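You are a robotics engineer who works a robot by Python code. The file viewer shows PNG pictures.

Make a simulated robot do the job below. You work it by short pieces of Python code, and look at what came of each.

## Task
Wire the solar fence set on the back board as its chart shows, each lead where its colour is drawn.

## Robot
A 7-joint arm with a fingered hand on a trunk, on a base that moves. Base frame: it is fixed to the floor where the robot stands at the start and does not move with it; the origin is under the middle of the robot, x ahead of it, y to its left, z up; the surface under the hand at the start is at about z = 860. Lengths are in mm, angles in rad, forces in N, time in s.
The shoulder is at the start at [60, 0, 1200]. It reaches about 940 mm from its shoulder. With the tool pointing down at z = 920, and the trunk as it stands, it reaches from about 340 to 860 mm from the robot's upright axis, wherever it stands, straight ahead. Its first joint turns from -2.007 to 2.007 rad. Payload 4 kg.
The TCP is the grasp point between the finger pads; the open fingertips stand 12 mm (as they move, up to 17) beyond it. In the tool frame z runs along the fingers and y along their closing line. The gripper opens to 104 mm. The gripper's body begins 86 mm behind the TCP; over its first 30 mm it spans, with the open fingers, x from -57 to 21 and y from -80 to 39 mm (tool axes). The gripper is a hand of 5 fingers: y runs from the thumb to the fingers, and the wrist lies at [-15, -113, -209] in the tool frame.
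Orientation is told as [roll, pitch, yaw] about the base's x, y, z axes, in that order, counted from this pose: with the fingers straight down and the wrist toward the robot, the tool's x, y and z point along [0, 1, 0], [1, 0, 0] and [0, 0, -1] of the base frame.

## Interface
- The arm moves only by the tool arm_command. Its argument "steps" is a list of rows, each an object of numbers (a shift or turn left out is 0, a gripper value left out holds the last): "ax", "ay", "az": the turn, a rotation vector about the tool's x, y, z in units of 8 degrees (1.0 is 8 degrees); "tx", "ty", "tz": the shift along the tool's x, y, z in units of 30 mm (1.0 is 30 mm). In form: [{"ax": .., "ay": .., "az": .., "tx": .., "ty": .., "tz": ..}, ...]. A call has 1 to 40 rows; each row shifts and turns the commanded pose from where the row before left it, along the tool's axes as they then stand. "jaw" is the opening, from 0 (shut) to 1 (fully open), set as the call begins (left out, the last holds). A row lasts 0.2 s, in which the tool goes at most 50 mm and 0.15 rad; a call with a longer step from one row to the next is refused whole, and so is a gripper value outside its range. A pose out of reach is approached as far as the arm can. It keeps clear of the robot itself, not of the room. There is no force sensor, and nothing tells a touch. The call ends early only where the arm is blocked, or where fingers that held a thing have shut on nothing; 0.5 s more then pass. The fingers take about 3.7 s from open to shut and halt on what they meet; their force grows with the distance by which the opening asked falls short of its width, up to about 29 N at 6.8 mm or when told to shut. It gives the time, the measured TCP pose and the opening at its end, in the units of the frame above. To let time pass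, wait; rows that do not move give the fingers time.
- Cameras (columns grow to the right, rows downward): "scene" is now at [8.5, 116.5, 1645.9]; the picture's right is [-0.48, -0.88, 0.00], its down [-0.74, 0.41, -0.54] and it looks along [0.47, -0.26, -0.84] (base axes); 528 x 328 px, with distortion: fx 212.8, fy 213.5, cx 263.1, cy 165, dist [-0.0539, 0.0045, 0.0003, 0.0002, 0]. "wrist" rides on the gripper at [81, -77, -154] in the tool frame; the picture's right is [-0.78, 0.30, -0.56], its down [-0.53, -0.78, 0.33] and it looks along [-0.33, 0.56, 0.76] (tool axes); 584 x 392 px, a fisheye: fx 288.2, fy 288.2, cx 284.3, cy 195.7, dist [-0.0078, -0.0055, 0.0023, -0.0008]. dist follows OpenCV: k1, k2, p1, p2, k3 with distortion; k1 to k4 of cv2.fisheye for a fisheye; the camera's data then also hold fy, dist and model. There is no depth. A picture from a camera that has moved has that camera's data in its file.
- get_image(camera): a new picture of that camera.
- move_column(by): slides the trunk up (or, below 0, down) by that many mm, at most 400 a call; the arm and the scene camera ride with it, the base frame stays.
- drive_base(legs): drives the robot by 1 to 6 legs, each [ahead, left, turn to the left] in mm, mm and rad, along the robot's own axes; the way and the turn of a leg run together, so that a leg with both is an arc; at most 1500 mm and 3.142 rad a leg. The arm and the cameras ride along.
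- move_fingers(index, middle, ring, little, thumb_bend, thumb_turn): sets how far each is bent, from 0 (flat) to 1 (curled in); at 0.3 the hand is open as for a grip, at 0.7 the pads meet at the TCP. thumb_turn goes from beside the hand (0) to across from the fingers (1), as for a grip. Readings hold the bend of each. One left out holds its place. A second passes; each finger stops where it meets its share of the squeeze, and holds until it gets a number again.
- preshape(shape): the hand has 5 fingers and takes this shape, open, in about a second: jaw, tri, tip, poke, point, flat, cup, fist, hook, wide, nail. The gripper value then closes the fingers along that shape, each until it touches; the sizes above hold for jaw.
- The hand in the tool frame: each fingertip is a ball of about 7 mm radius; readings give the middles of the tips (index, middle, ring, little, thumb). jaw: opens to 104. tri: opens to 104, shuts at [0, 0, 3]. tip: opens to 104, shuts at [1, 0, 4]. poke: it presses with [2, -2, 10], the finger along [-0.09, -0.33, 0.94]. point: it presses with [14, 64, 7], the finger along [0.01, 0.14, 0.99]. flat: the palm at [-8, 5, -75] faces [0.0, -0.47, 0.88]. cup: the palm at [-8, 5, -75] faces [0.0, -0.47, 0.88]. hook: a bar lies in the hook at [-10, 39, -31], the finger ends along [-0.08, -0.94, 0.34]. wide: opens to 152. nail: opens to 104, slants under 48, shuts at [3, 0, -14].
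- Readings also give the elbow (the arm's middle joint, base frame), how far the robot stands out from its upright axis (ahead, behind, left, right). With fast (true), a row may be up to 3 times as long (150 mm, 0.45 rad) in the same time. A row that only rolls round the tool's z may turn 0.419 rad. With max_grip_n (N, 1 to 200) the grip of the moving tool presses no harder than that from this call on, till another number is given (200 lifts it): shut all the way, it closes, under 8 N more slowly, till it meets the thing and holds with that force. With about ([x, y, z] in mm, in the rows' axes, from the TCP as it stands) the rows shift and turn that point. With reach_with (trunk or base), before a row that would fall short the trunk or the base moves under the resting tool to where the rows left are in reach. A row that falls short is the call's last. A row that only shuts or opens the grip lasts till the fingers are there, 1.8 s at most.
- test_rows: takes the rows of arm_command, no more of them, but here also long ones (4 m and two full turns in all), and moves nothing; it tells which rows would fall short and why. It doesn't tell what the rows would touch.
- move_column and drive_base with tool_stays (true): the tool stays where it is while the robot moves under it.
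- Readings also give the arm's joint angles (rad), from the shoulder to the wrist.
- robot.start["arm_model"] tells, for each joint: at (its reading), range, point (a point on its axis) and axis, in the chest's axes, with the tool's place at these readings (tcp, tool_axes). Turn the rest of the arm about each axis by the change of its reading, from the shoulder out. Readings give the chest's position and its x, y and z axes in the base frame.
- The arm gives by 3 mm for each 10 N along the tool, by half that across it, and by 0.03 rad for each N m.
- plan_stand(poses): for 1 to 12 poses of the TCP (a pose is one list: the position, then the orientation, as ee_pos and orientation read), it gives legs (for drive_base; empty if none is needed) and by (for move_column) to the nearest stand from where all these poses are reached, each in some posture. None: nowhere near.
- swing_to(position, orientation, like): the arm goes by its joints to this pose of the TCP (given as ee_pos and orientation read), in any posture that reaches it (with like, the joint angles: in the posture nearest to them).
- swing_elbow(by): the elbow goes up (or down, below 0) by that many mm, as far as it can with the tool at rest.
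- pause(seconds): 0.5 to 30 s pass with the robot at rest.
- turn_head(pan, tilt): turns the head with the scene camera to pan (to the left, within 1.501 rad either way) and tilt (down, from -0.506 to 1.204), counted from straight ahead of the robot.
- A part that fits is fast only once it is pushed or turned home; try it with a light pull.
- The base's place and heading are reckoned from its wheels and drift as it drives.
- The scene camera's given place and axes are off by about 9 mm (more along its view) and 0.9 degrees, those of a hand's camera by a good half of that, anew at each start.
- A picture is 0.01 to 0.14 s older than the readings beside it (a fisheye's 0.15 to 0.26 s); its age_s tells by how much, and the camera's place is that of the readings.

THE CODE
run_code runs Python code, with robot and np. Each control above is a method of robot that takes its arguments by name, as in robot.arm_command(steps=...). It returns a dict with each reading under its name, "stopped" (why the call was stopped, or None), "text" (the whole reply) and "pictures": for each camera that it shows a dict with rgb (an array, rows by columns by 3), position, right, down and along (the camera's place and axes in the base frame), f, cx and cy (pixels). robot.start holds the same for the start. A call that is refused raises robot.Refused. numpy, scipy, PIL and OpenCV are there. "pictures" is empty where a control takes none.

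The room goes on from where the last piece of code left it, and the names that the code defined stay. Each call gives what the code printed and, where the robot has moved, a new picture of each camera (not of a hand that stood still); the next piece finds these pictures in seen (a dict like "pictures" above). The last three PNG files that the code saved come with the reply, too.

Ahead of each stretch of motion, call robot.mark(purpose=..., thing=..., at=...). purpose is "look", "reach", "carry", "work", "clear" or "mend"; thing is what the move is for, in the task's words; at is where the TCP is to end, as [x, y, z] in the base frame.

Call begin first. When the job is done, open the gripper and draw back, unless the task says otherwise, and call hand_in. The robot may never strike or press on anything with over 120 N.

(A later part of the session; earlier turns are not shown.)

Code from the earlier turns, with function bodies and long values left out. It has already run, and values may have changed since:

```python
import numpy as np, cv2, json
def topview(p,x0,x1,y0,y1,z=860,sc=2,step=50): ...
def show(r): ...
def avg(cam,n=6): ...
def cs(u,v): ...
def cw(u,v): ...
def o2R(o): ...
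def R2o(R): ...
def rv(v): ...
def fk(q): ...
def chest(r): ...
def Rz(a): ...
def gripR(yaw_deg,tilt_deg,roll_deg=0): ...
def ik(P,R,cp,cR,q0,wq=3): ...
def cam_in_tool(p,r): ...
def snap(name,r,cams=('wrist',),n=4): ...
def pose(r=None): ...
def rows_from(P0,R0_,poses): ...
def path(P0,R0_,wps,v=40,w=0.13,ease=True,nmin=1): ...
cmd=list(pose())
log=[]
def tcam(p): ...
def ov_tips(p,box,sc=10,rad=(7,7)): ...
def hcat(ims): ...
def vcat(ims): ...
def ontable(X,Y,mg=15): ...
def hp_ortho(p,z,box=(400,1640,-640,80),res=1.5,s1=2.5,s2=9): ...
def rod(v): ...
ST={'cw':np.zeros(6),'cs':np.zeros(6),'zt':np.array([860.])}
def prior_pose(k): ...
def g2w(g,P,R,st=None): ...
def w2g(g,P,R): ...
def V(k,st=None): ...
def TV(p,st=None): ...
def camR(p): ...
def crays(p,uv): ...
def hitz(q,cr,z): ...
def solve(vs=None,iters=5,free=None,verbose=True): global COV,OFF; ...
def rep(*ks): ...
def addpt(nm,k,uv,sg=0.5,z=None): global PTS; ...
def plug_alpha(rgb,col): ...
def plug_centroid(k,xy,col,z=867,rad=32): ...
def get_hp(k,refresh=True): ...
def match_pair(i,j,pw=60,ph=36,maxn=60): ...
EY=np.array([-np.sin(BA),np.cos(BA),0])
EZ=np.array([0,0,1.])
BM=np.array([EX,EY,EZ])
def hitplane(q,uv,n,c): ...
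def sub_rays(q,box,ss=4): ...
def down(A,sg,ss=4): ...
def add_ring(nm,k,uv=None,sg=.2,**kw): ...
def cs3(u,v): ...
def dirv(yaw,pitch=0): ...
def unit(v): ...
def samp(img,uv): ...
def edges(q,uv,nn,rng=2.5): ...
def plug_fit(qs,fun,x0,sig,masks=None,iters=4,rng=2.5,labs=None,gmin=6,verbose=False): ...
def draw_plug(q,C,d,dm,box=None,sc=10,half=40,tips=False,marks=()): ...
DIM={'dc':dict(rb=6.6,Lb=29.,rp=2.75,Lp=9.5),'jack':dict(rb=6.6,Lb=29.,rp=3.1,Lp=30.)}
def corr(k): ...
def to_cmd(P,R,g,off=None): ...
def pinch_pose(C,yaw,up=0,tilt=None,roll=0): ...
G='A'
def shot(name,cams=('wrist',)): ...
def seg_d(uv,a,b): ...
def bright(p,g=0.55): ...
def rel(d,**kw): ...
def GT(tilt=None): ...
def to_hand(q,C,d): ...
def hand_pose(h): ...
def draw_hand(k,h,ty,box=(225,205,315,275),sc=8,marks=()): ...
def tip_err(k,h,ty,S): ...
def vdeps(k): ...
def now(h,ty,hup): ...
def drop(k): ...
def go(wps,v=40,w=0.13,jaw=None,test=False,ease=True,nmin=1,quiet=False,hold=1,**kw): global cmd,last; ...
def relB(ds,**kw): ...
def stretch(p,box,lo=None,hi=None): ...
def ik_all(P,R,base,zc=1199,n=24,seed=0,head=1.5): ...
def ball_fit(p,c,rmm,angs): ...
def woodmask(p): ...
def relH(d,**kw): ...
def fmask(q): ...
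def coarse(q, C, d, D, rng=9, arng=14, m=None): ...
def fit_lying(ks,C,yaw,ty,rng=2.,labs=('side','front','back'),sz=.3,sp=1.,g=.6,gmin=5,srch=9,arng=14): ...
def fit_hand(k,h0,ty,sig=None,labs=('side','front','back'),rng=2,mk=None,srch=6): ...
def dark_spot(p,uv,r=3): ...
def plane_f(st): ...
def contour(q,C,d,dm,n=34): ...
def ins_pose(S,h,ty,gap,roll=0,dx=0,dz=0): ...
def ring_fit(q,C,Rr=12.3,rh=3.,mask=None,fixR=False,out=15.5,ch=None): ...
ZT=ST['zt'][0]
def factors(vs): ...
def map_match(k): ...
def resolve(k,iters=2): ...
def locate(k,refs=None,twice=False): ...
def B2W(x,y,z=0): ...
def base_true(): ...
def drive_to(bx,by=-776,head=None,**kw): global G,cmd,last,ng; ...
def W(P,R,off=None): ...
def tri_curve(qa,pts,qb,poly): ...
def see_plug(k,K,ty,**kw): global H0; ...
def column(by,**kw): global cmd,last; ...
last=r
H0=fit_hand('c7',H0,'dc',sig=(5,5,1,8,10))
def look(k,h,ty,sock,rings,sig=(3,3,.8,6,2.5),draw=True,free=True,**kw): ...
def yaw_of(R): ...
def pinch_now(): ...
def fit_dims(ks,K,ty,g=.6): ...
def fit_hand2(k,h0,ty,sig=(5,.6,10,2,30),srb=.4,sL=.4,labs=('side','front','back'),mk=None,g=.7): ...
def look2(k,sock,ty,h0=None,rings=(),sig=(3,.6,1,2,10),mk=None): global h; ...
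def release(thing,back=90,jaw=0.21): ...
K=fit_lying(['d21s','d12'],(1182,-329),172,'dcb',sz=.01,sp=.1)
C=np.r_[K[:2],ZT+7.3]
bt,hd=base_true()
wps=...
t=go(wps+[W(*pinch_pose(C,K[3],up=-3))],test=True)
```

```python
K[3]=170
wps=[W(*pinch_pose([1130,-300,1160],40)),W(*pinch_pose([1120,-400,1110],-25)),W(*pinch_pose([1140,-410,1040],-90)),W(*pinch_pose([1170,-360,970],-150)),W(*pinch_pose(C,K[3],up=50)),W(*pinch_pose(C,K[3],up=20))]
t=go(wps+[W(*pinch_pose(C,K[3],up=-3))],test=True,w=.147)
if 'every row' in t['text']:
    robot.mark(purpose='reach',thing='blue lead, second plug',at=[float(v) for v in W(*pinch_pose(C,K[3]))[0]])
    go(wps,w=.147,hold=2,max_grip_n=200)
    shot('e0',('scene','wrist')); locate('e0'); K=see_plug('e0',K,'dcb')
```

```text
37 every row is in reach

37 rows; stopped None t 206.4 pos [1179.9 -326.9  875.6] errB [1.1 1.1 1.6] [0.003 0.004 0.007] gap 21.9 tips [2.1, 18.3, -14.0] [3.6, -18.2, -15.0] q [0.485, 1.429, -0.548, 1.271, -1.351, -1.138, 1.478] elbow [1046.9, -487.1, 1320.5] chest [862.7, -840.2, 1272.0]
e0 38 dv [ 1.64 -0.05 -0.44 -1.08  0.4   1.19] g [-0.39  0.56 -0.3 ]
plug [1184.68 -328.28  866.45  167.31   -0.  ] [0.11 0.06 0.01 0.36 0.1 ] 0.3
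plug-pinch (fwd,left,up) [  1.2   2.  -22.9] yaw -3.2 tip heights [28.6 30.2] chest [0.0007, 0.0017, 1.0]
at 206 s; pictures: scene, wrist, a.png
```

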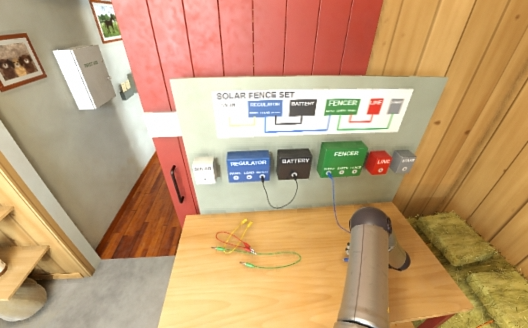

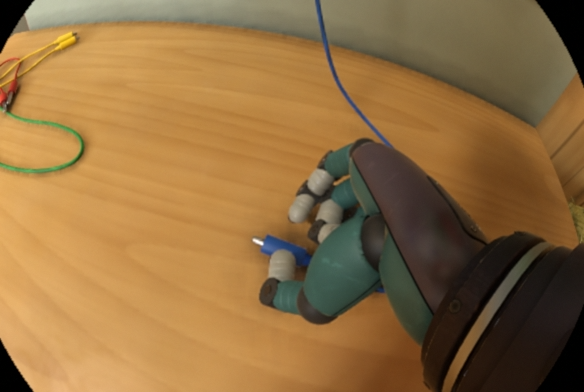

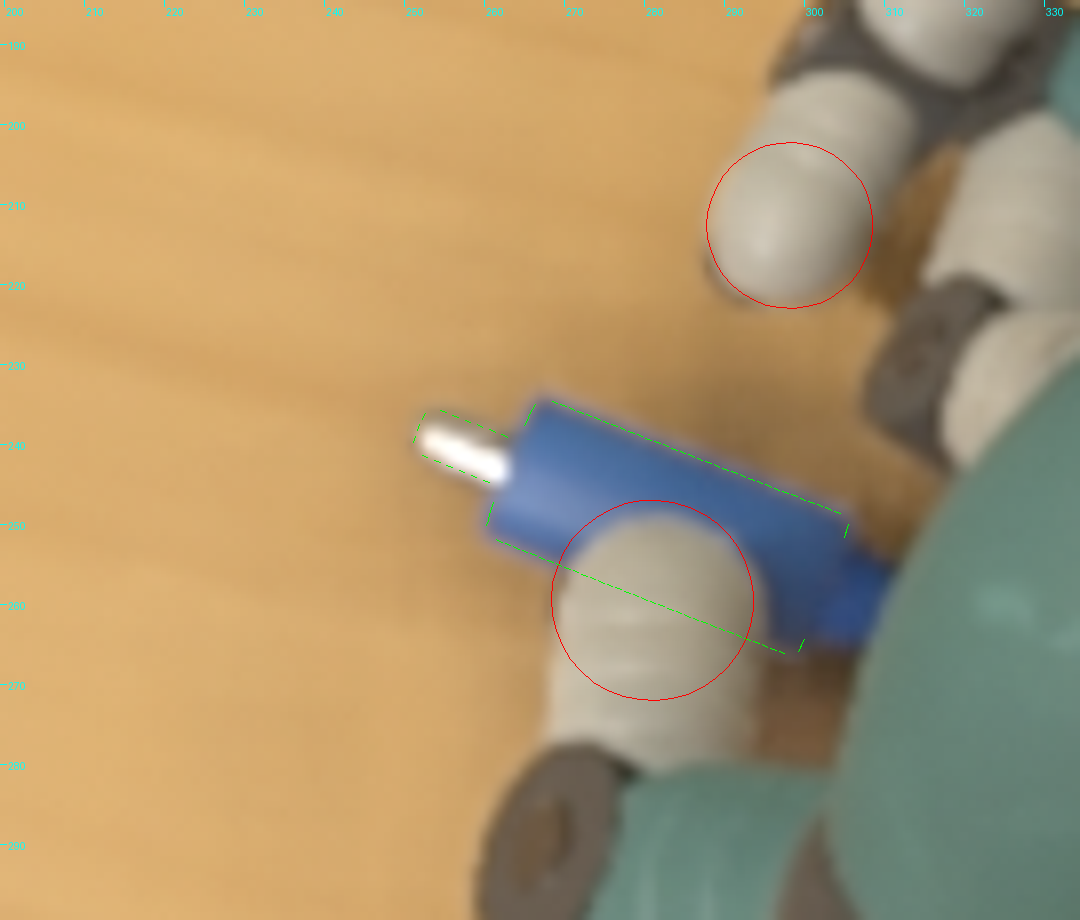

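```python
def descend(k,K,ahead=1.0,left=0.8,z=7.2,v=9,**kw):
    C=np.r_[K[:2],ZT+z]-dirv(K[3])*(ahead+.6)-dirv(K[3]+90)*left
    return go([W(*pinch_pose(C,K[3],up=-.6),off=corr(k))],v=v,hold=2,**kw)
def tip_h(k):
    q=V(k); return (q['P']+q['R']@np.array([2.5,0,-14.4]))[2]-ZT
descend('e0',K)
shot('e1'); locate('e1'); K=see_plug('e1',K,'dcb'); print(tip_h('e1'))
```

```text
7 rows; stopped None t 207.9 pos [1179.8 -325.8  854.7] errB [1.4 3.2 2.7] [0.    0.001 0.003] gap 22.0 tips [2.1, 18.3, -14.0] [3.6, -18.2, -15.0] q [0.487, 1.461, -0.524, 1.278, -1.292, -1.086, 1.459] elbow [1048.9, -484.6, 1310.2] chest [862.6, -840.6, 1272.0]
e1 39 dv [ 0.5  -0.17 -0.32 -0.22  1.04  3.39] g [-0.22  0.54 -0.19]
plug [1182.21 -329.21  866.45  169.23   -0.  ] [0.11 0.06 0.01 0.39 0.1 ] 0.45
plug-pinch (fwd,left,up) [ 1.7  2.3 -1.8] yaw 2.0 tip heights [7.5 9.2] chest [0.0007, 0.0014, 1.0]
8.073333774525736
at 208 s; pictures: scene, wrist, a.png
```

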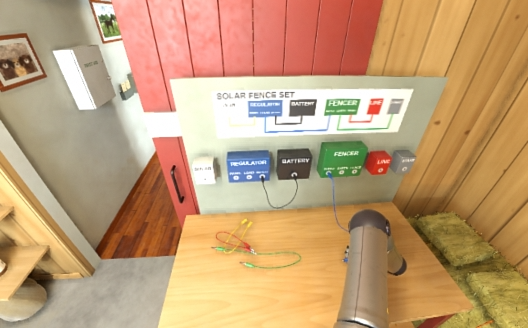

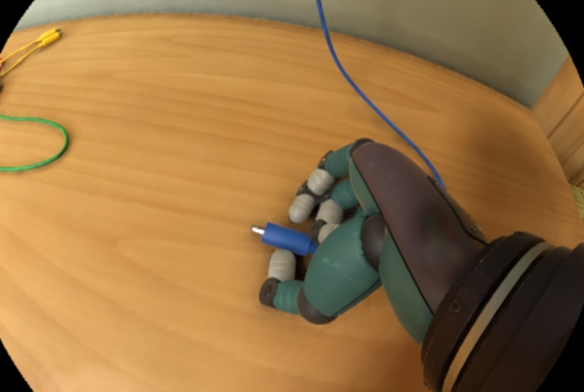

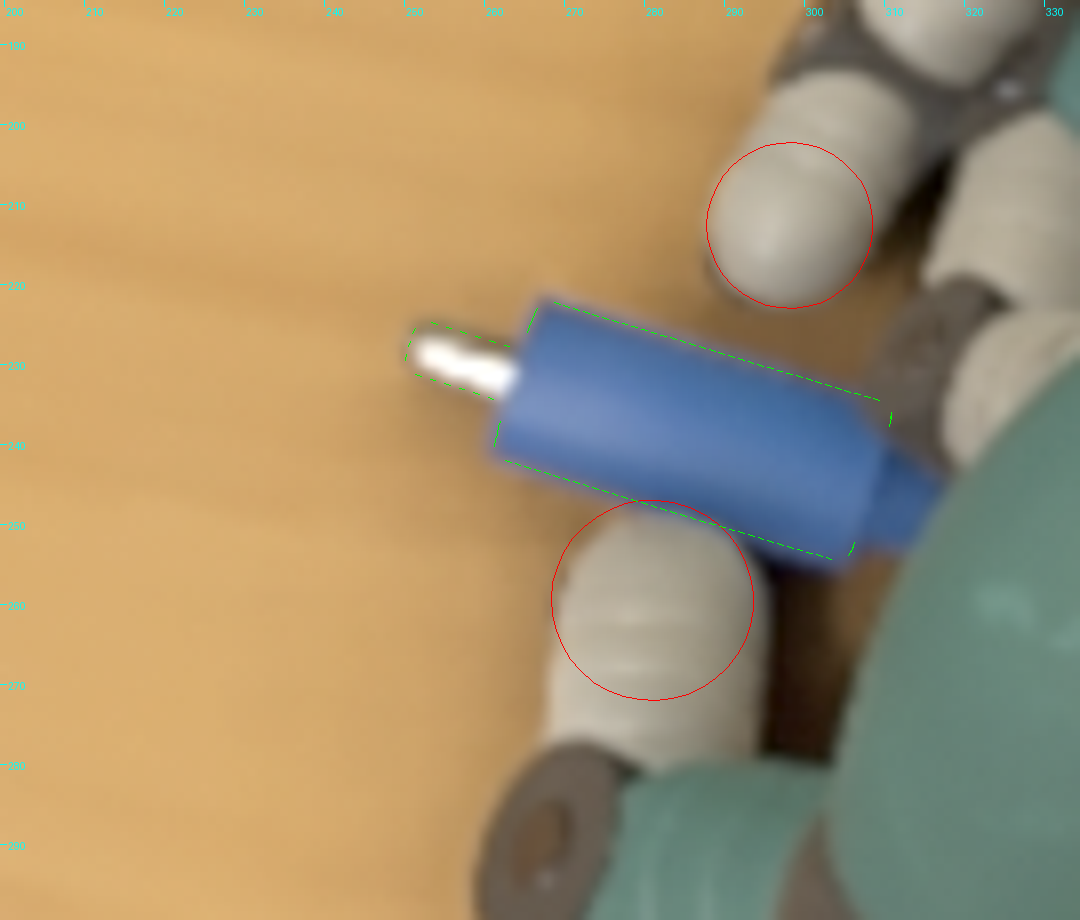

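```python
relH([0,0.5,-1.0],jaw=0.0,max_grip_n=200,hold=4)
shot('e2'); locate('e2'); K=see_plug('e2',K,'dcb'); print(tip_h('e2'))
h=fit_hand2('e2',H0,'dcb')[:5]
if 5<last['finger_gap']<11:
    robot.mark(purpose='carry',thing='blue lead, second plug, to LOAD',at=[float(v) for v in W(*ins_pose(ST['pload'],h,'dcb',-8))[0]])
    relH([0,0,22],v=5,hold=1)
    shot('e3'); h=fit_hand2('e3',[h[0],h[1],h[2],1,3],'dcb')[:5]; draw_hand('e3',h,'dcb',box=(225,185,335,290)).save('a.png')
```

```text
5 rows; stopped None t 209.6 pos [1180.5 -327.6  851.9] errB [2.3 1.9 0.9] [0.002 0.001 0.002] gap 7.5 tips [3.8, 8.8, -13.5] [3.3, -12.5, -16.0] q [0.487, 1.463, -0.524, 1.279, -1.288, -1.086, 1.456] elbow [1051.1, -485.8, 1310.3] chest [862.4, -841.7, 1271.6]
e2 37 dv [-1.16  0.36  0.37 -1.35  1.24  2.14] g [0.11 0.43 0.12]
plug [1181.66 -328.74  866.45  168.83   -0.  ] [0.12 0.09 0.01 0.47 0.1 ] 0.41
plug-pinch (fwd,left,up) [ 1.4 -0.6 -1.4] yaw 1.8 tip heights [6.9 8.9] chest [0.0006, 0.0012, 1.0]
7.086534060058966
e2 [ -2.77   1.32  12.94  -5.28 -11.4    7.04  29.29] [0.14 0.56 1.17 2.67 5.08 0.08 0.29] 0.33 uv [287.  236.9] slope 18.6
7 rows; stopped None t 211.3 pos [1178.4 -328.7  872.1] errB [ 0.3  0.7 -0.9] [0.001 0.003 0.003] gap 6.7 tips [4.4, 10.2, -13.5] [3.0, -12.5, -15.1] q [0.476, 1.414, -0.534, 1.319, -1.307, -1.098, 1.468] elbow [1043.9, -488.6, 1328.3] chest [863.5, -840.1, 1272.7]
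e3 [-2.46  1.48 12.61 -2.21 -9.71  6.84 29.42] [0.13 0.58 1.23 2.27 4.37 0.08 0.33] 0.28 uv [286.4 237.1] slope 16.6
at 211 s; pictures: scene, wrist, a.png
```

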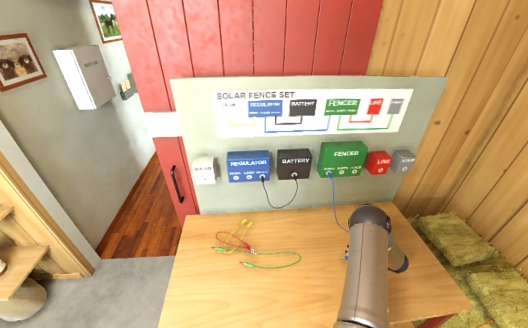

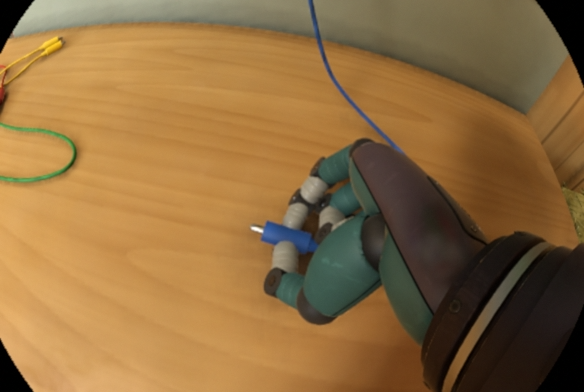

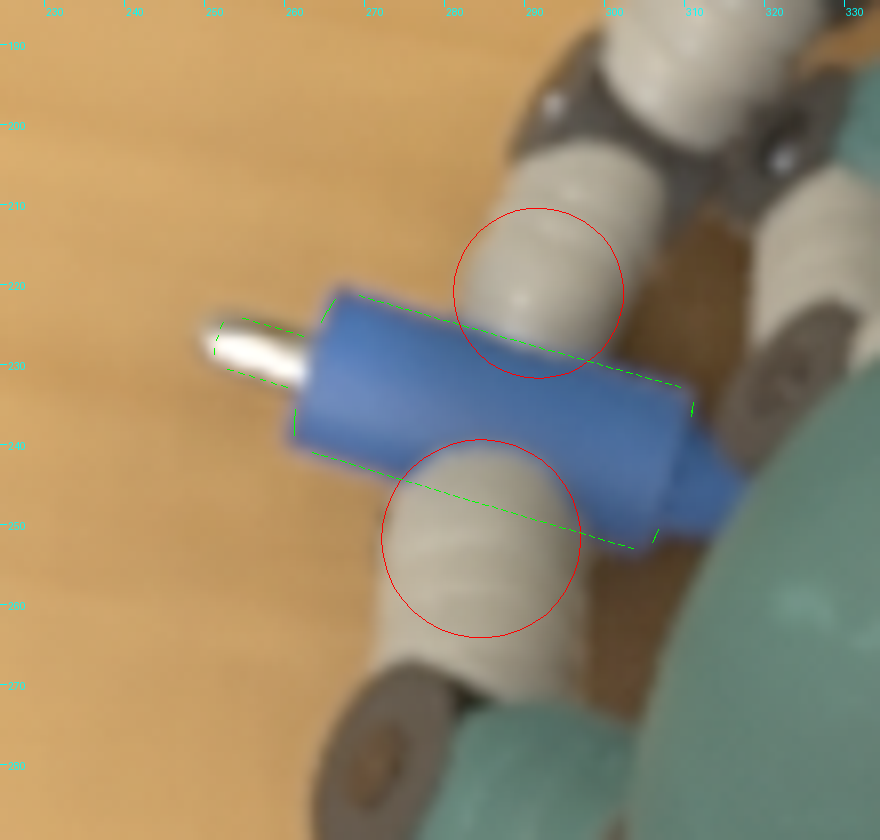

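```python
h=np.array([-2.5,1.5,12.8,2.2,2])
wps=[W(*pinch_pose([1165,-320,980],155)),W(*pinch_pose([1110,-270,1110],120)),W(*pinch_pose([1020,-200,1160],95))]
t=go(wps+[W(*pinch_pose([900,-90,1160],86))],test=True,v=35)
if 'every row' in t['text']:
    go(wps,v=35,hold=0)
    drive_to(790)
    shot('e4',('scene','wrist')); locate('e4',twice=True); h2=fit_hand2('e4',h,'dcb')[:5]
```

```text
19 every row is in reach

13 rows; stopped None t 215.1 pos [1020.6 -194.6 1148.8] errB [1.  0.9 2.1] [ 0.004 -0.003  0.003] gap 6.7 tips [4.2, 8.7, -14.2] [3.0, -12.5, -15.1] q [-0.351, 0.686, -0.536, 1.672, -0.703, 0.384, 2.189] elbow [803.6, -567.8, 1544.4] chest [860.7, -840.5, 1272.7]
leg [  4.261 128.804   0.   ] None [729.7, -830.6, 1.5] [886.7, -180.4, 1149.0]
e4 31 dv [ 0.01 -0.    0.03 -0.1  -0.42  0.02] g [ 3.23 -0.09 -0.06]
e4 [-1.48  1.44 12.51  1.97  7.31  6.62 29.19] [0.13 0.55 1.16 1.39 2.77 0.07 0.29] 0.1 uv [284.9 236.7] slope 20.3
at 217 s; pictures: scene, wrist
```

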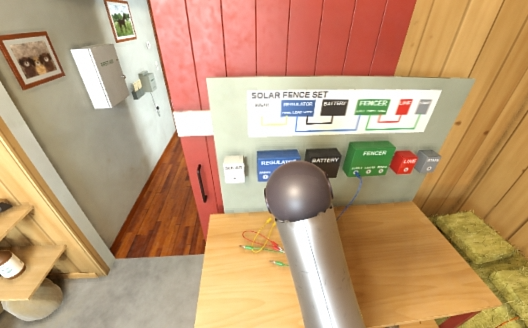

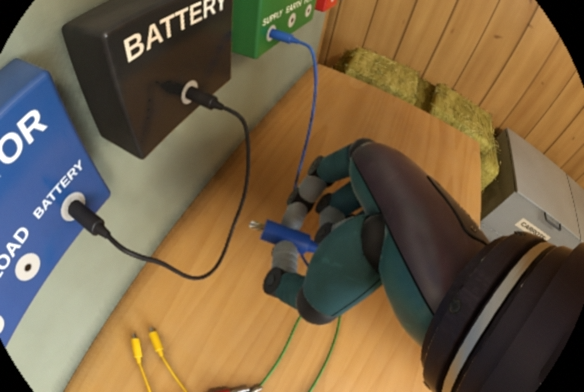

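```python
h=np.array([-1.5,1.6,12.9,2,6.5]); S=ST['pload']
for nm in ('load',): add_ring(nm,'e4')
resolve('e4',3); off=corr('e4'); print(off[0])
NOSE=4.5
wps=[W(*pinch_pose([800,-160,1160],88,tilt=27)),W(*ins_pose(S,h,'dcb',70)),W(*ins_pose(S,h,'dcb',26,dz=-1))]
t=go(wps+[W(*ins_pose(S,h,'dcb',-18))],v=28,test=True)
if 'every row' in t['text']:
    go(wps,v=28,hold=3)
    err=look2('e5','load','dcb',h,rings=['load','panel'])
```

```text
load e4 [ 27.08 267.42] R 12.4 rms 7.8 B [ 776.334   29.797 1159.867]
[ 0.219  0.238 -0.356]
11 every row is in reach

12 rows; stopped None t 220.1 pos [ 771.6  -74.1 1143.7] errB [ 0.2  0.7 -0.6] [-0.005 -0.001 -0.002] gap 7.2 tips [2.9, 8.4, -14.8] [4.7, -12.9, -15.0] q [-0.408, 0.995, -0.408, 1.038, -0.48, 0.972, 2.22] elbow [632.1, -487.1, 1458.6] chest [726.4, -826.0, 1272.8]
e5 [-1.13  1.44 12.79 -3.58 12.03  6.64 29.05] [0.15 0.59 1.23 2.13 4.11 0.07 0.35] 0.19 uv [284.5 236.3] slope 27.4
in hand e5 [-1.03  1.31 12.51 -4.77  9.86] [0.11 0.33 0.67 0.91 1.75] 0.09 tips [array([-4.4, -8.4, 14.4]), array([-2.9, 12.9, 15.5])]
load e5 [213.97 209.26] R 12.3 rms 5.0 B [ 776.167   29.935 1159.783]
panel e5 [176.89 295.34] R 12.43 rms 8.2 B [ 716.113   29.884 1159.939]
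35 dv [-0.61  0.12 -0.04  0.49  1.26 -0.33]
e5 tip-socket (right,in,up) [  2.15 -25.15  -0.78] axis right/up deg [6.8 7.6]
off [-0.34  0.56 -0.65] chest tilt [-0.001, 0.0022, 1.0]
at 220 s; pictures: scene, wrist, a.png
```

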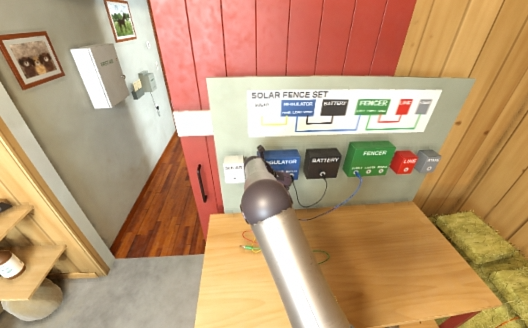

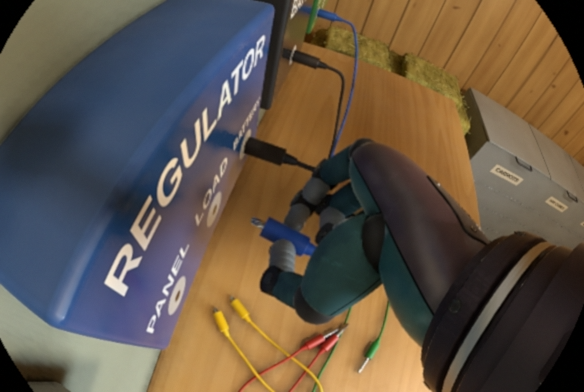

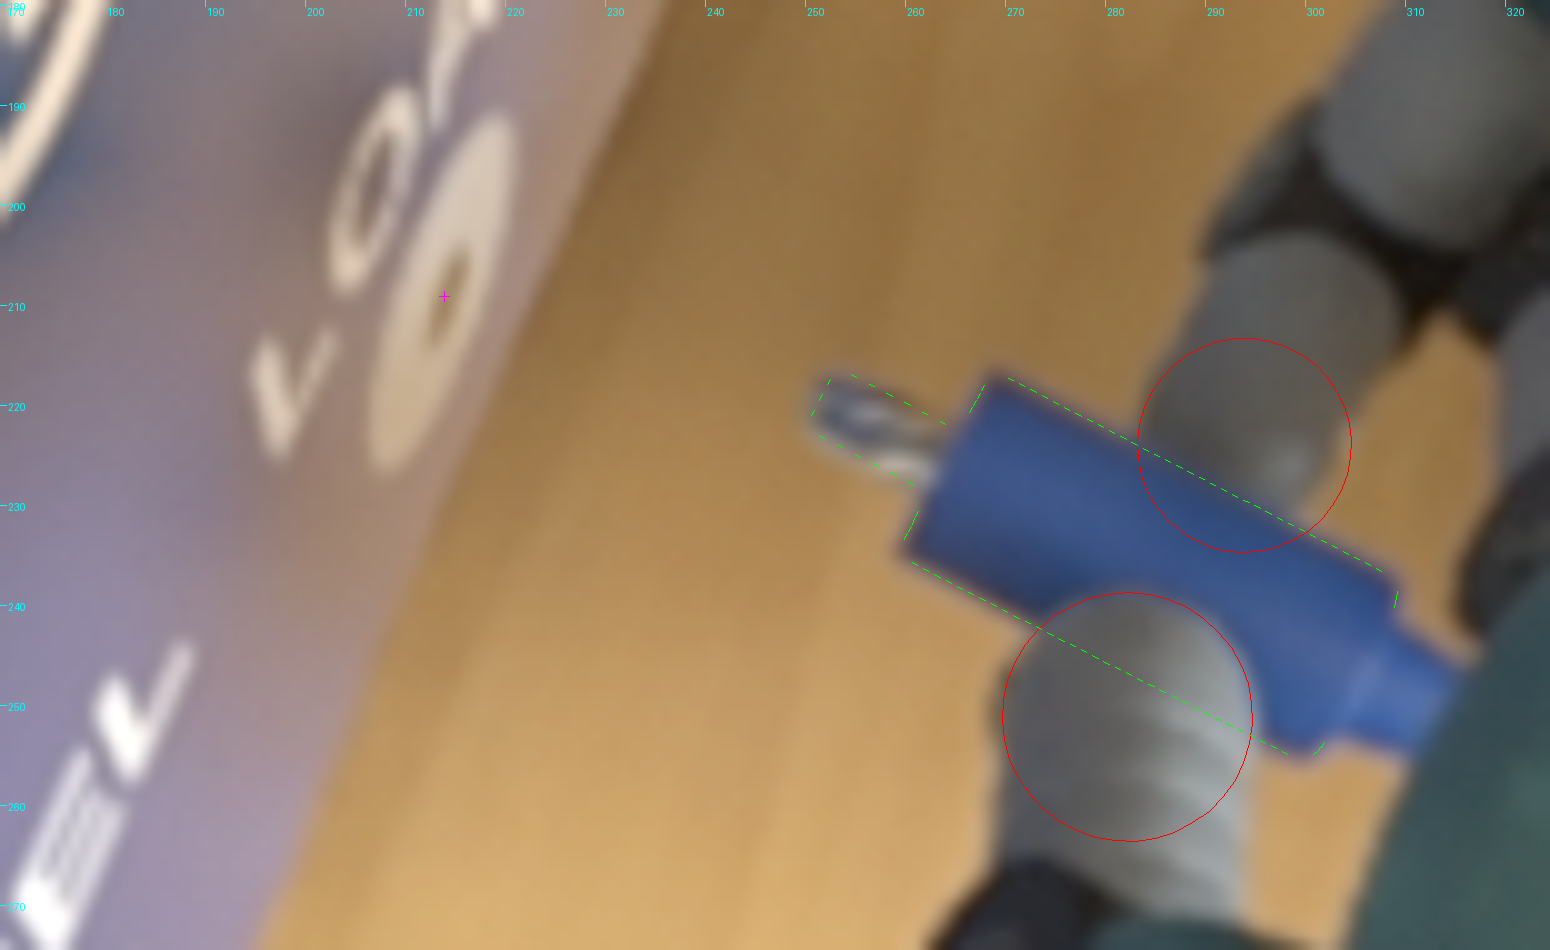

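```python
def tip_tool(h,ty): c,d=hand_pose(h); D=DIM[ty]; return c+d*(D['Lb']/2+D['Lp'])
def relT(d,ty,dyaw=0,dtilt=0,**kw):
    Bm=w2g(G,np.zeros(3),BM.T)[1]; T=tip_tool(h,ty); R=rod(Bm@np.radians([dtilt,0,dyaw]))@cmd[1] if (dyaw or dtilt) else cmd[1]
    return go([(cmd[0]+cmd[1]@T+Bm@np.array(d,float)-R@T,R)],**kw)
relT([-1.7,22,0.1],'dcb',dyaw=2.0,dtilt=-1.0,v=8,hold=2)
err=look2('e6','load','dcb',[-1.1,1.6,13,-4.5,10],rings=['load','panel'])
```

```text
7 rows; stopped None t 221.6 pos [ 773.6  -51.4 1144.2] errB [ 1.5  1.8 -0.6] [ 0.004 -0.003 -0.001] gap 7.2 tips [2.9, 8.4, -14.8] [4.7, -12.9, -15.0] q [-0.368, 1.045, -0.387, 0.925, -0.466, 1.004, 2.149] elbow [646.0, -479.6, 1446.2] chest [726.4, -825.2, 1272.2]
e6 [-1.09  1.53 12.94 -5.08  9.39  6.63 29.17] [0.12 0.56 1.17 1.34 2.67 0.07 0.31] 0.08 uv [284.4 236.3] slope 27.5
in hand e6 [-1.07  1.36 12.58 -5.34  8.95] [0.1  0.33 0.68 0.82 1.58] 0.09 tips [array([-4.4, -8.4, 14.4]), array([-2.9, 12.9, 15.5])]
load e6 [245.77 218.11] R 12.3 rms 3.7 B [ 776.856   30.155 1160.172]
panel e6 [208.99 305.51] R 12.56 rms 5.8 B [ 716.79    30.212 1160.084]
33 dv [-1.15 -0.8  -0.84 -0.72  0.36 -1.61]
e6 tip-socket (right,in,up) [ 1.24 -3.76 -0.97] axis right/up deg [5.5 6.1]
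off [ 0.81  0.5  -0.78] chest tilt [-0.001, 0.0023, 1.0]
at 222 s; pictures: scene, wrist, a.png
```

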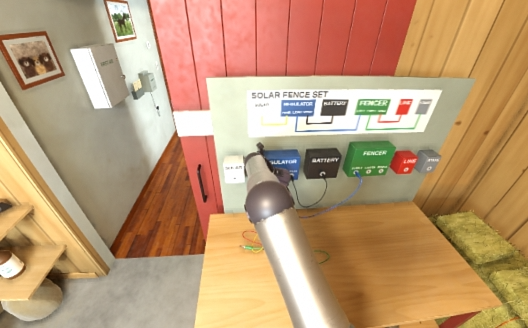

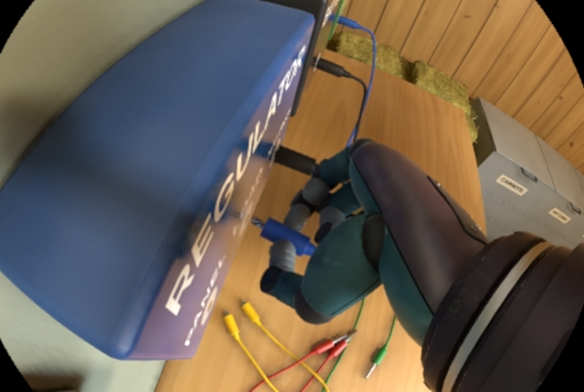

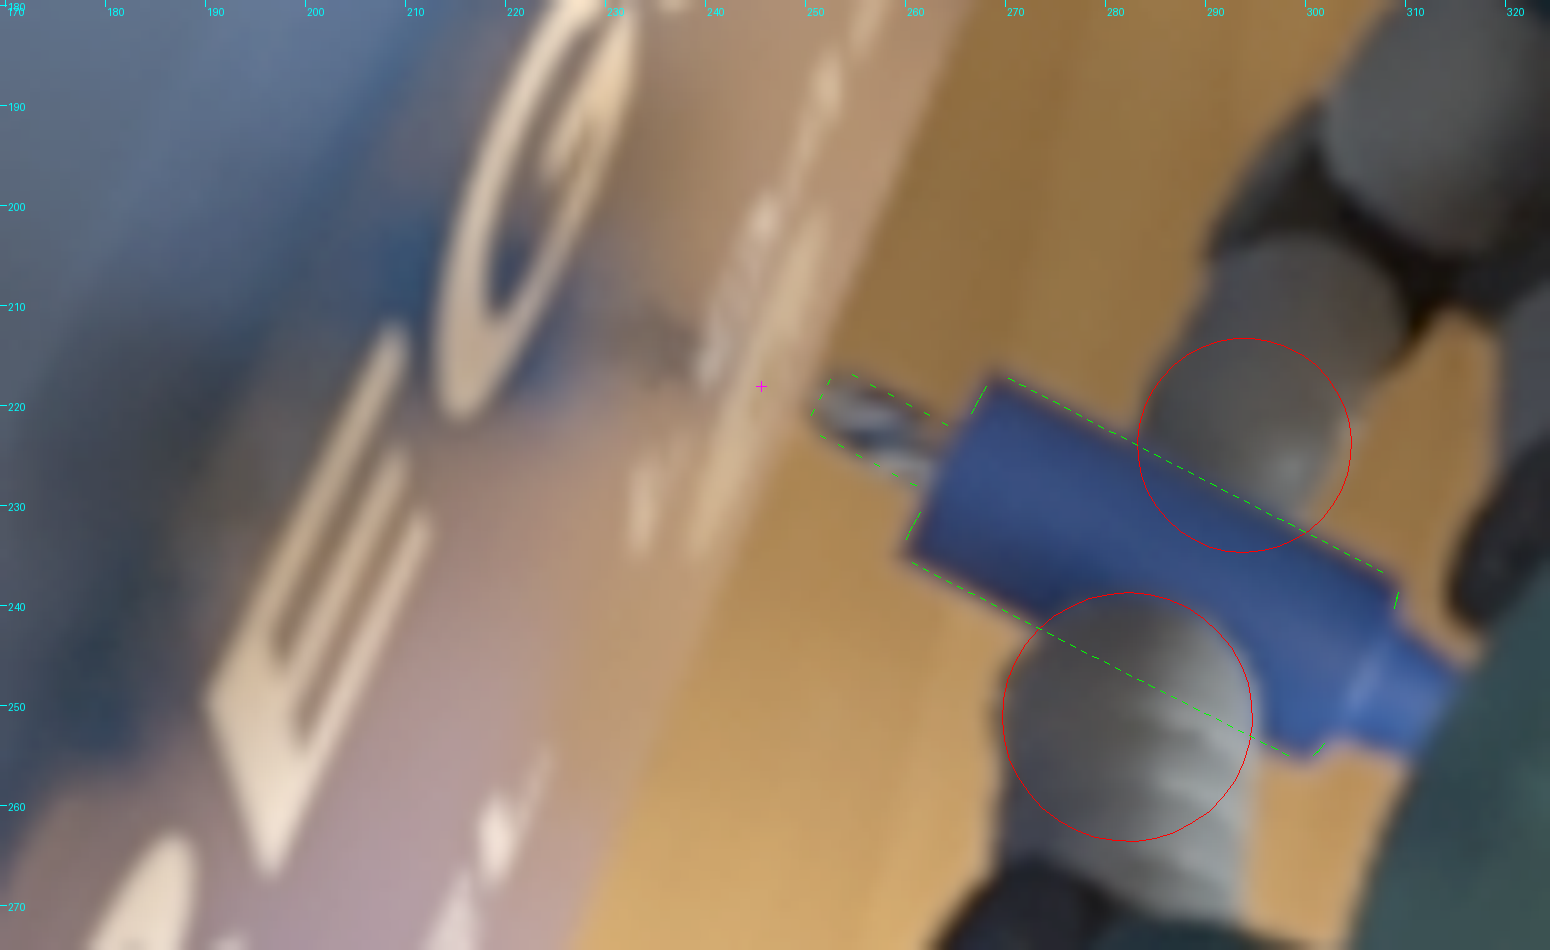

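```python
robot.mark(purpose='work',thing='blue lead, second plug, into LOAD',at=[float(v) for v in cmd[0]+EY*12])
relB([[-0.5,3.5,0.3],[-0.3,6.8,0.5]],v=2.0,hold=2)
err=look2('e7','load','dcb',[-1.5,1.6,13.2,-3,9],rings=['panel'])
```

```text
8 rows; stopped None t 223.6 pos [ 772.9  -47.6 1142.7] errB [ 0.8 -1.3 -2.6] [ 0.001 -0.004 -0.005] gap 7.2 tips [4.0, 9.2, -14.3] [2.8, -13.8, -15.6] q [-0.356, 1.07, -0.382, 0.878, -0.459, 1.023, 2.138] elbow [643.8, -474.4, 1441.6] chest [727.5, -826.1, 1271.1]
e7 [-2.35  1.54 13.2  -3.54  8.25  6.63 29.19] [0.13 0.56 1.17 1.37 2.75 0.07 0.31] 0.12 uv [286.3 236.8] slope 25.6
in hand e7 [-2.31  1.38 12.86 -3.84  7.81] [0.12 0.34 0.68 0.9  1.74] 0.13 tips [array([-3.2, -9.2, 14.5]), array([-4.9, 13.8, 15.1])]
panel e7 [220.62 309.81] R 12.5 rms 7.5 B [ 715.966   29.416 1159.89 ]
31 dv [ 0.13  1.33  0.23 -0.39  0.48  0.09]
e7 tip-socket (right,in,up) [ 0.55  1.94 -1.97] axis right/up deg [4.1 4.9]
off [ 1.02  0.05 -2.13] chest tilt [-0.0008, 0.0019, 1.0]
at 224 s; pictures: scene, wrist, a.png
```

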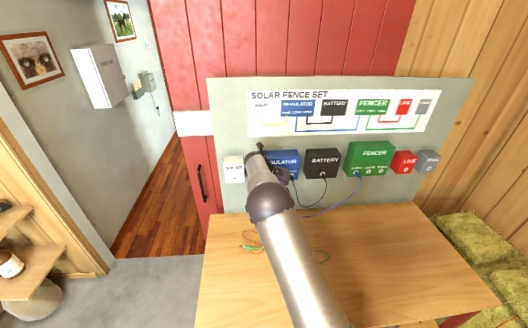

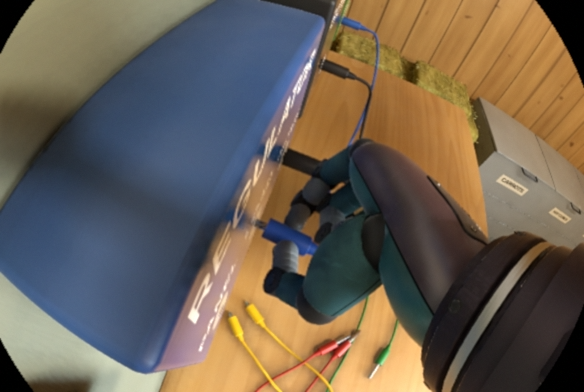

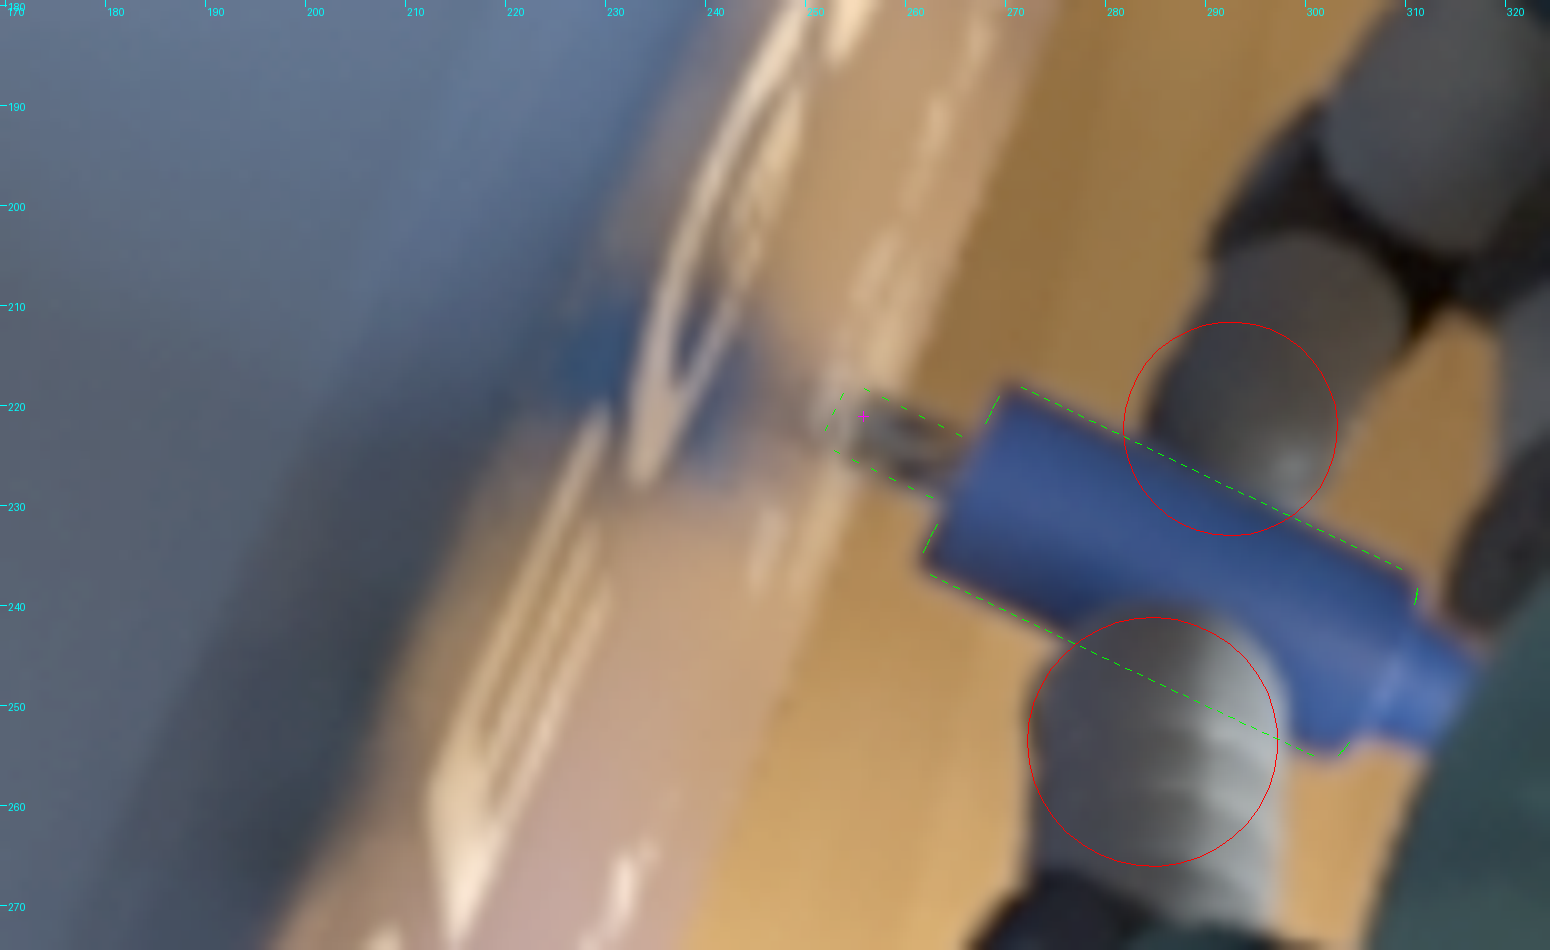

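```python
relB([[1.0,1.0,2.0],[1.3,5.5,3.0]],v=1.5,hold=2)
err=look2('e8','load','dcb',[-2.8,1.6,13.4,0,4],rings=['panel'])
```

```text
9 rows; stopped None t 225.5 pos [ 774.1  -44.  1146.3] errB [ 0.4 -3.1 -2. ] [-0.003 -0.003 -0.007] gap 6.7 tips [3.0, 10.2, -13.9] [1.6, -11.4, -16.4] q [-0.346, 1.082, -0.379, 0.846, -0.454, 1.04, 2.122] elbow [646.4, -470.9, 1437.4] chest [727.9, -827.0, 1271.7]
e8 [-3.34  1.45 13.17  0.51  4.91  6.61 29.06] [0.13 0.59 1.22 1.35 2.74 0.07 0.34] 0.11 uv [287.8 237.2] slope 20.5
in hand e8 [-3.35  1.07 12.38  0.47  4.94] [0.19 0.35 0.7  1.18 2.42] 0.14 tips [array([ -3.9, -10.2,  13.7]), array([-6.3, 11.4, 15.2])]
panel e8 [225.43 314.36] R 12.97 rms 14.8 B [ 716.481   29.563 1159.989]
29 dv [ 0.18  0.44 -0.53  0.76 -0.45  0.36]
e8 tip-socket (right,in,up) [ 0.26  4.17 -0.87] axis right/up deg [-0.1  1.8]
off [ 0.81 -2.45 -2.36] chest tilt [-0.0009, 0.0012, 1.0]
at 226 s; pictures: scene, wrist, a.png
```

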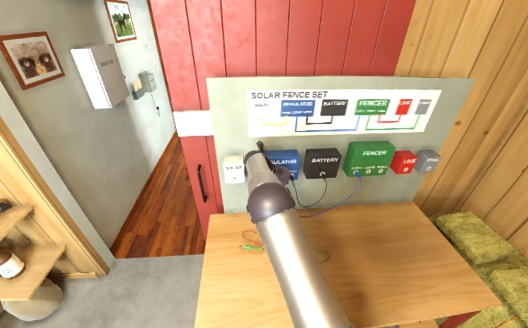

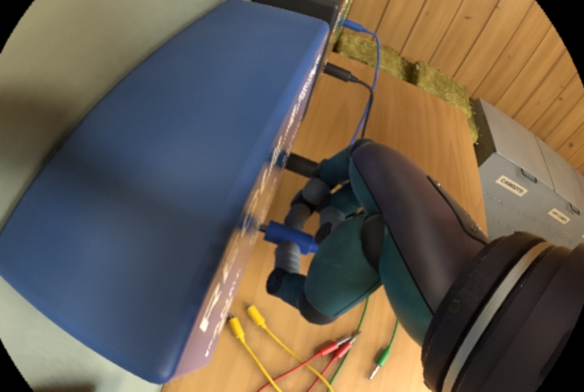

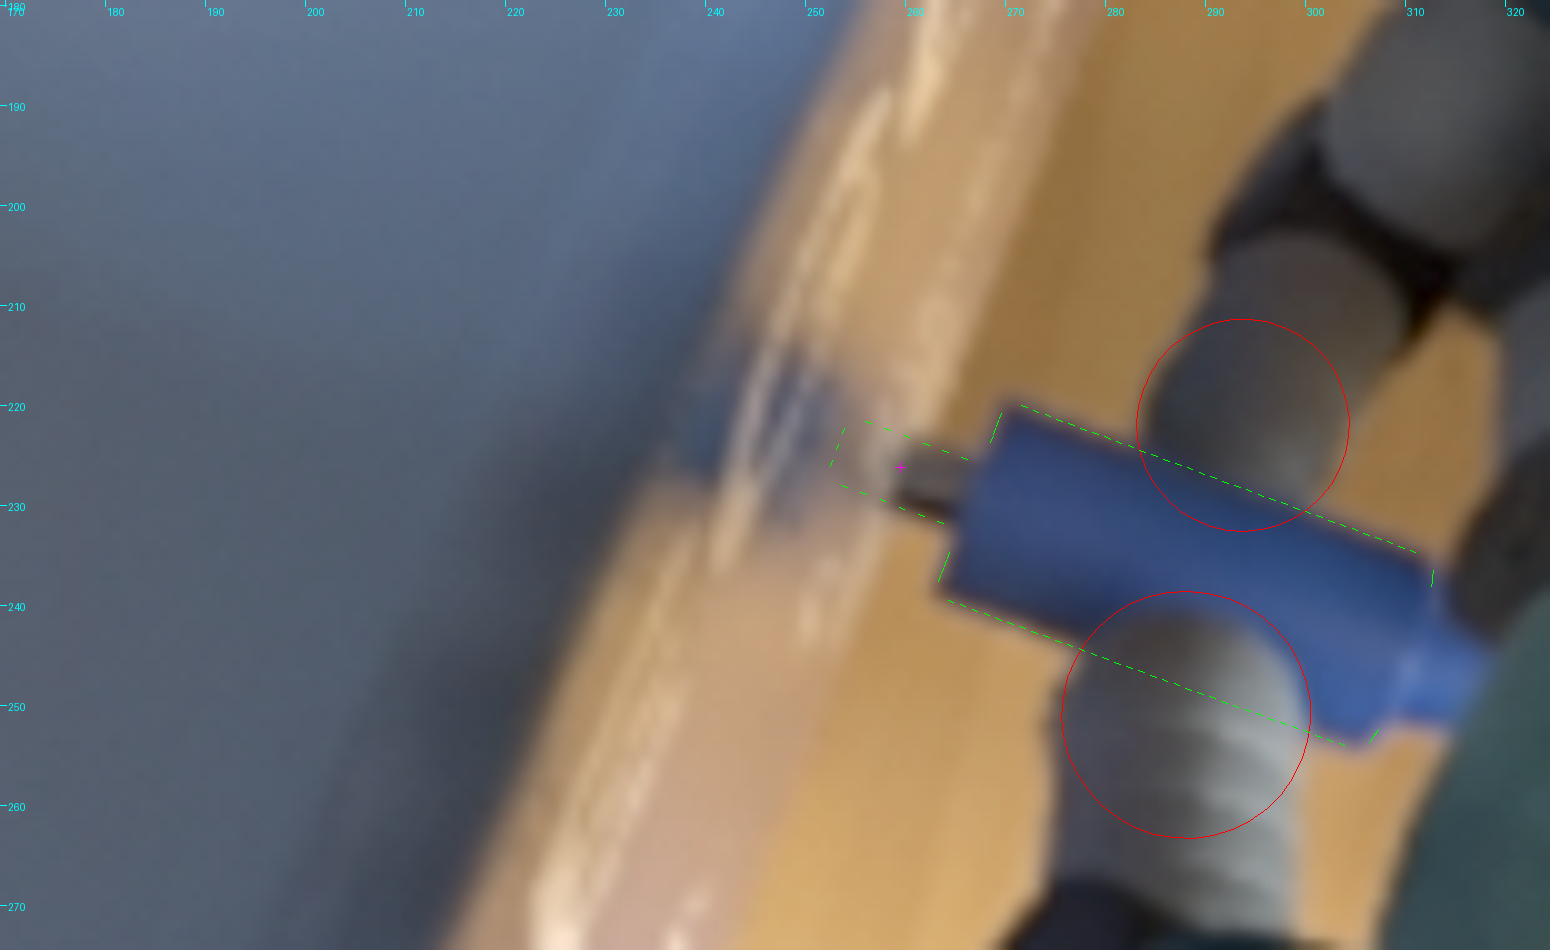

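```python
relB([[-0.4,7.2,1.0]],v=1.5,hold=2)
err=look2('e9','load','dcb',[-3.3,1.6,13.4,0.5,4])
```

```text
9 rows; stopped None t 227.6 pos [ 774.9  -38.5 1147.5] errB [ 1.2 -4.7 -1.8] [-0.006 -0.002 -0.004] gap 6.7 tips [3.0, 10.2, -13.9] [0.7, -11.5, -16.5] q [-0.333, 1.103, -0.374, 0.799, -0.447, 1.061, 2.105] elbow [652.6, -466.8, 1429.1] chest [726.5, -827.9, 1272.2]
e9 [-4.03  1.43 13.28  1.46  4.23  6.6  29.06] [0.22 0.58 1.2  1.64 3.34 0.07 0.29] 0.11 uv [288.9 237.4] slope 19.4
in hand e9 [-4.03  1.02 12.4   1.41  4.25] [0.19 0.35 0.71 1.18 2.4 ] 0.14 tips [array([ -3.9, -10.2,  13.7]), array([-7.1, 11.5, 14.9])]
28 dv [-0.51  0.17 -1.08  3.57  0.21 -2.31]
e9 tip-socket (right,in,up) [-0.32  8.55 -0.59] axis right/up deg [-1.   1.1]
off [ 1.06 -4.64 -2.86] chest tilt [-0.001, 0.0003, 1.0]
at 228 s; pictures: scene, wrist, a.png
```

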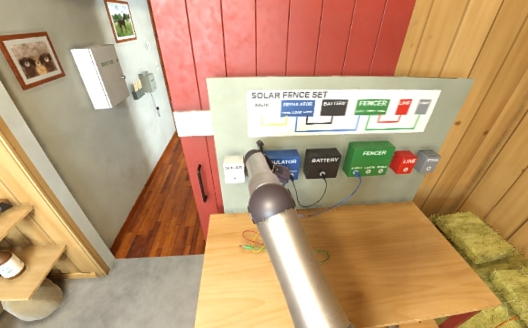

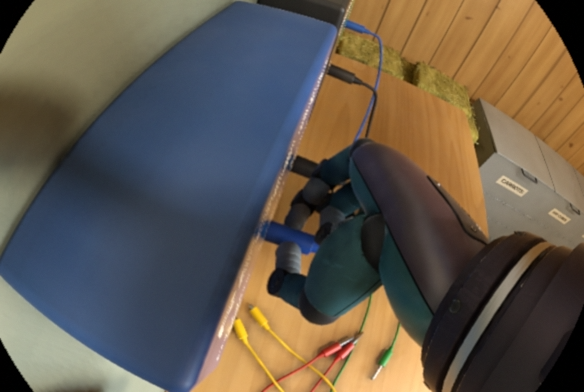

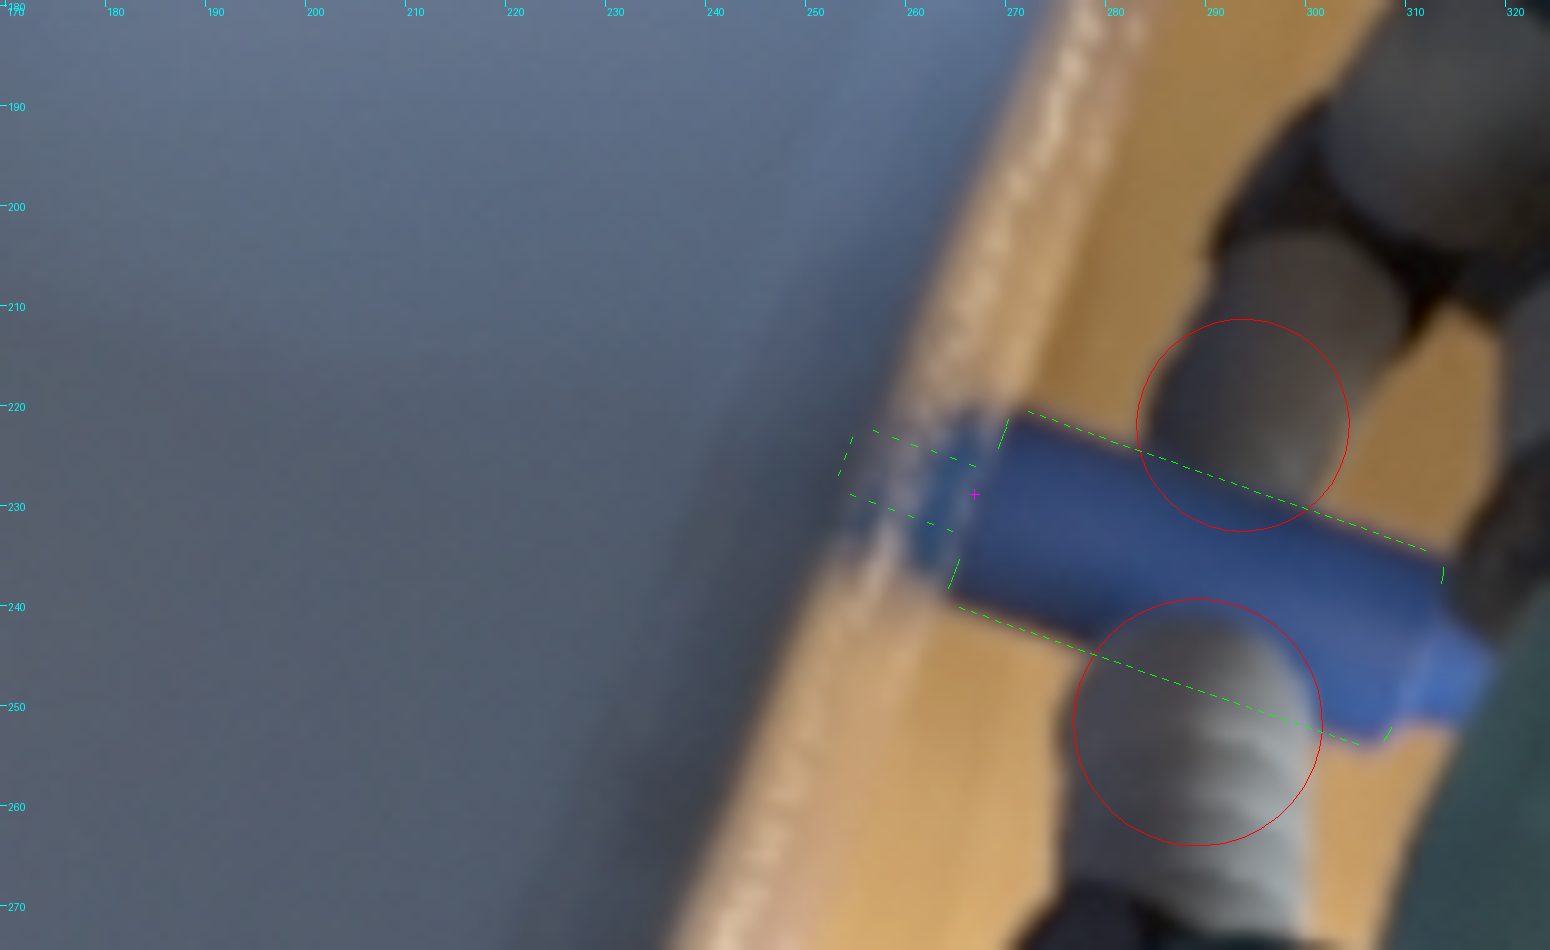

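```python
relB([[1.2,-9.6,-3.0]],v=2.2,hold=2)
err=look2('e10','load','dcb',[-1.6,1.6,13.2,0.5,4])
```

```text
9 rows; stopped None t 229.8 pos [ 774.4  -41.6 1144.5] errB [-0.2  1.7 -1.8] [-0.005 -0.005  0.002] gap 6.9 tips [4.2, 8.5, -14.4] [4.3, -12.5, -15.6] q [-0.346, 1.079, -0.379, 0.85, -0.454, 1.033, 2.115] elbow [648.4, -469.8, 1434.9] chest [726.8, -825.0, 1271.1]
e10 [-1.62  1.59 12.89 -0.7   6.71  6.64 29.24] [0.13 0.56 1.16 1.38 2.78 0.07 0.31] 0.1 uv [285.1 236.7] slope 22.5
in hand e10 [-1.59  1.5  12.69 -0.88  6.43] [0.12 0.32 0.65 0.83 1.63] 0.1 tips [array([-3.1, -8.5, 14.7]), array([-3.5, 12.5, 15.8])]
28 dv [ 0.05  0.64 -0.53  0.71 -0.27  1.28]
e10 tip-socket (right,in,up) [ 0.05  8.31 -0.84] axis right/up deg [0.7 3.3]
off [ 0.    2.19 -1.13] chest tilt [-0.001, 0.0026, 1.0]
at 230 s; pictures: scene, wrist, a.png
```

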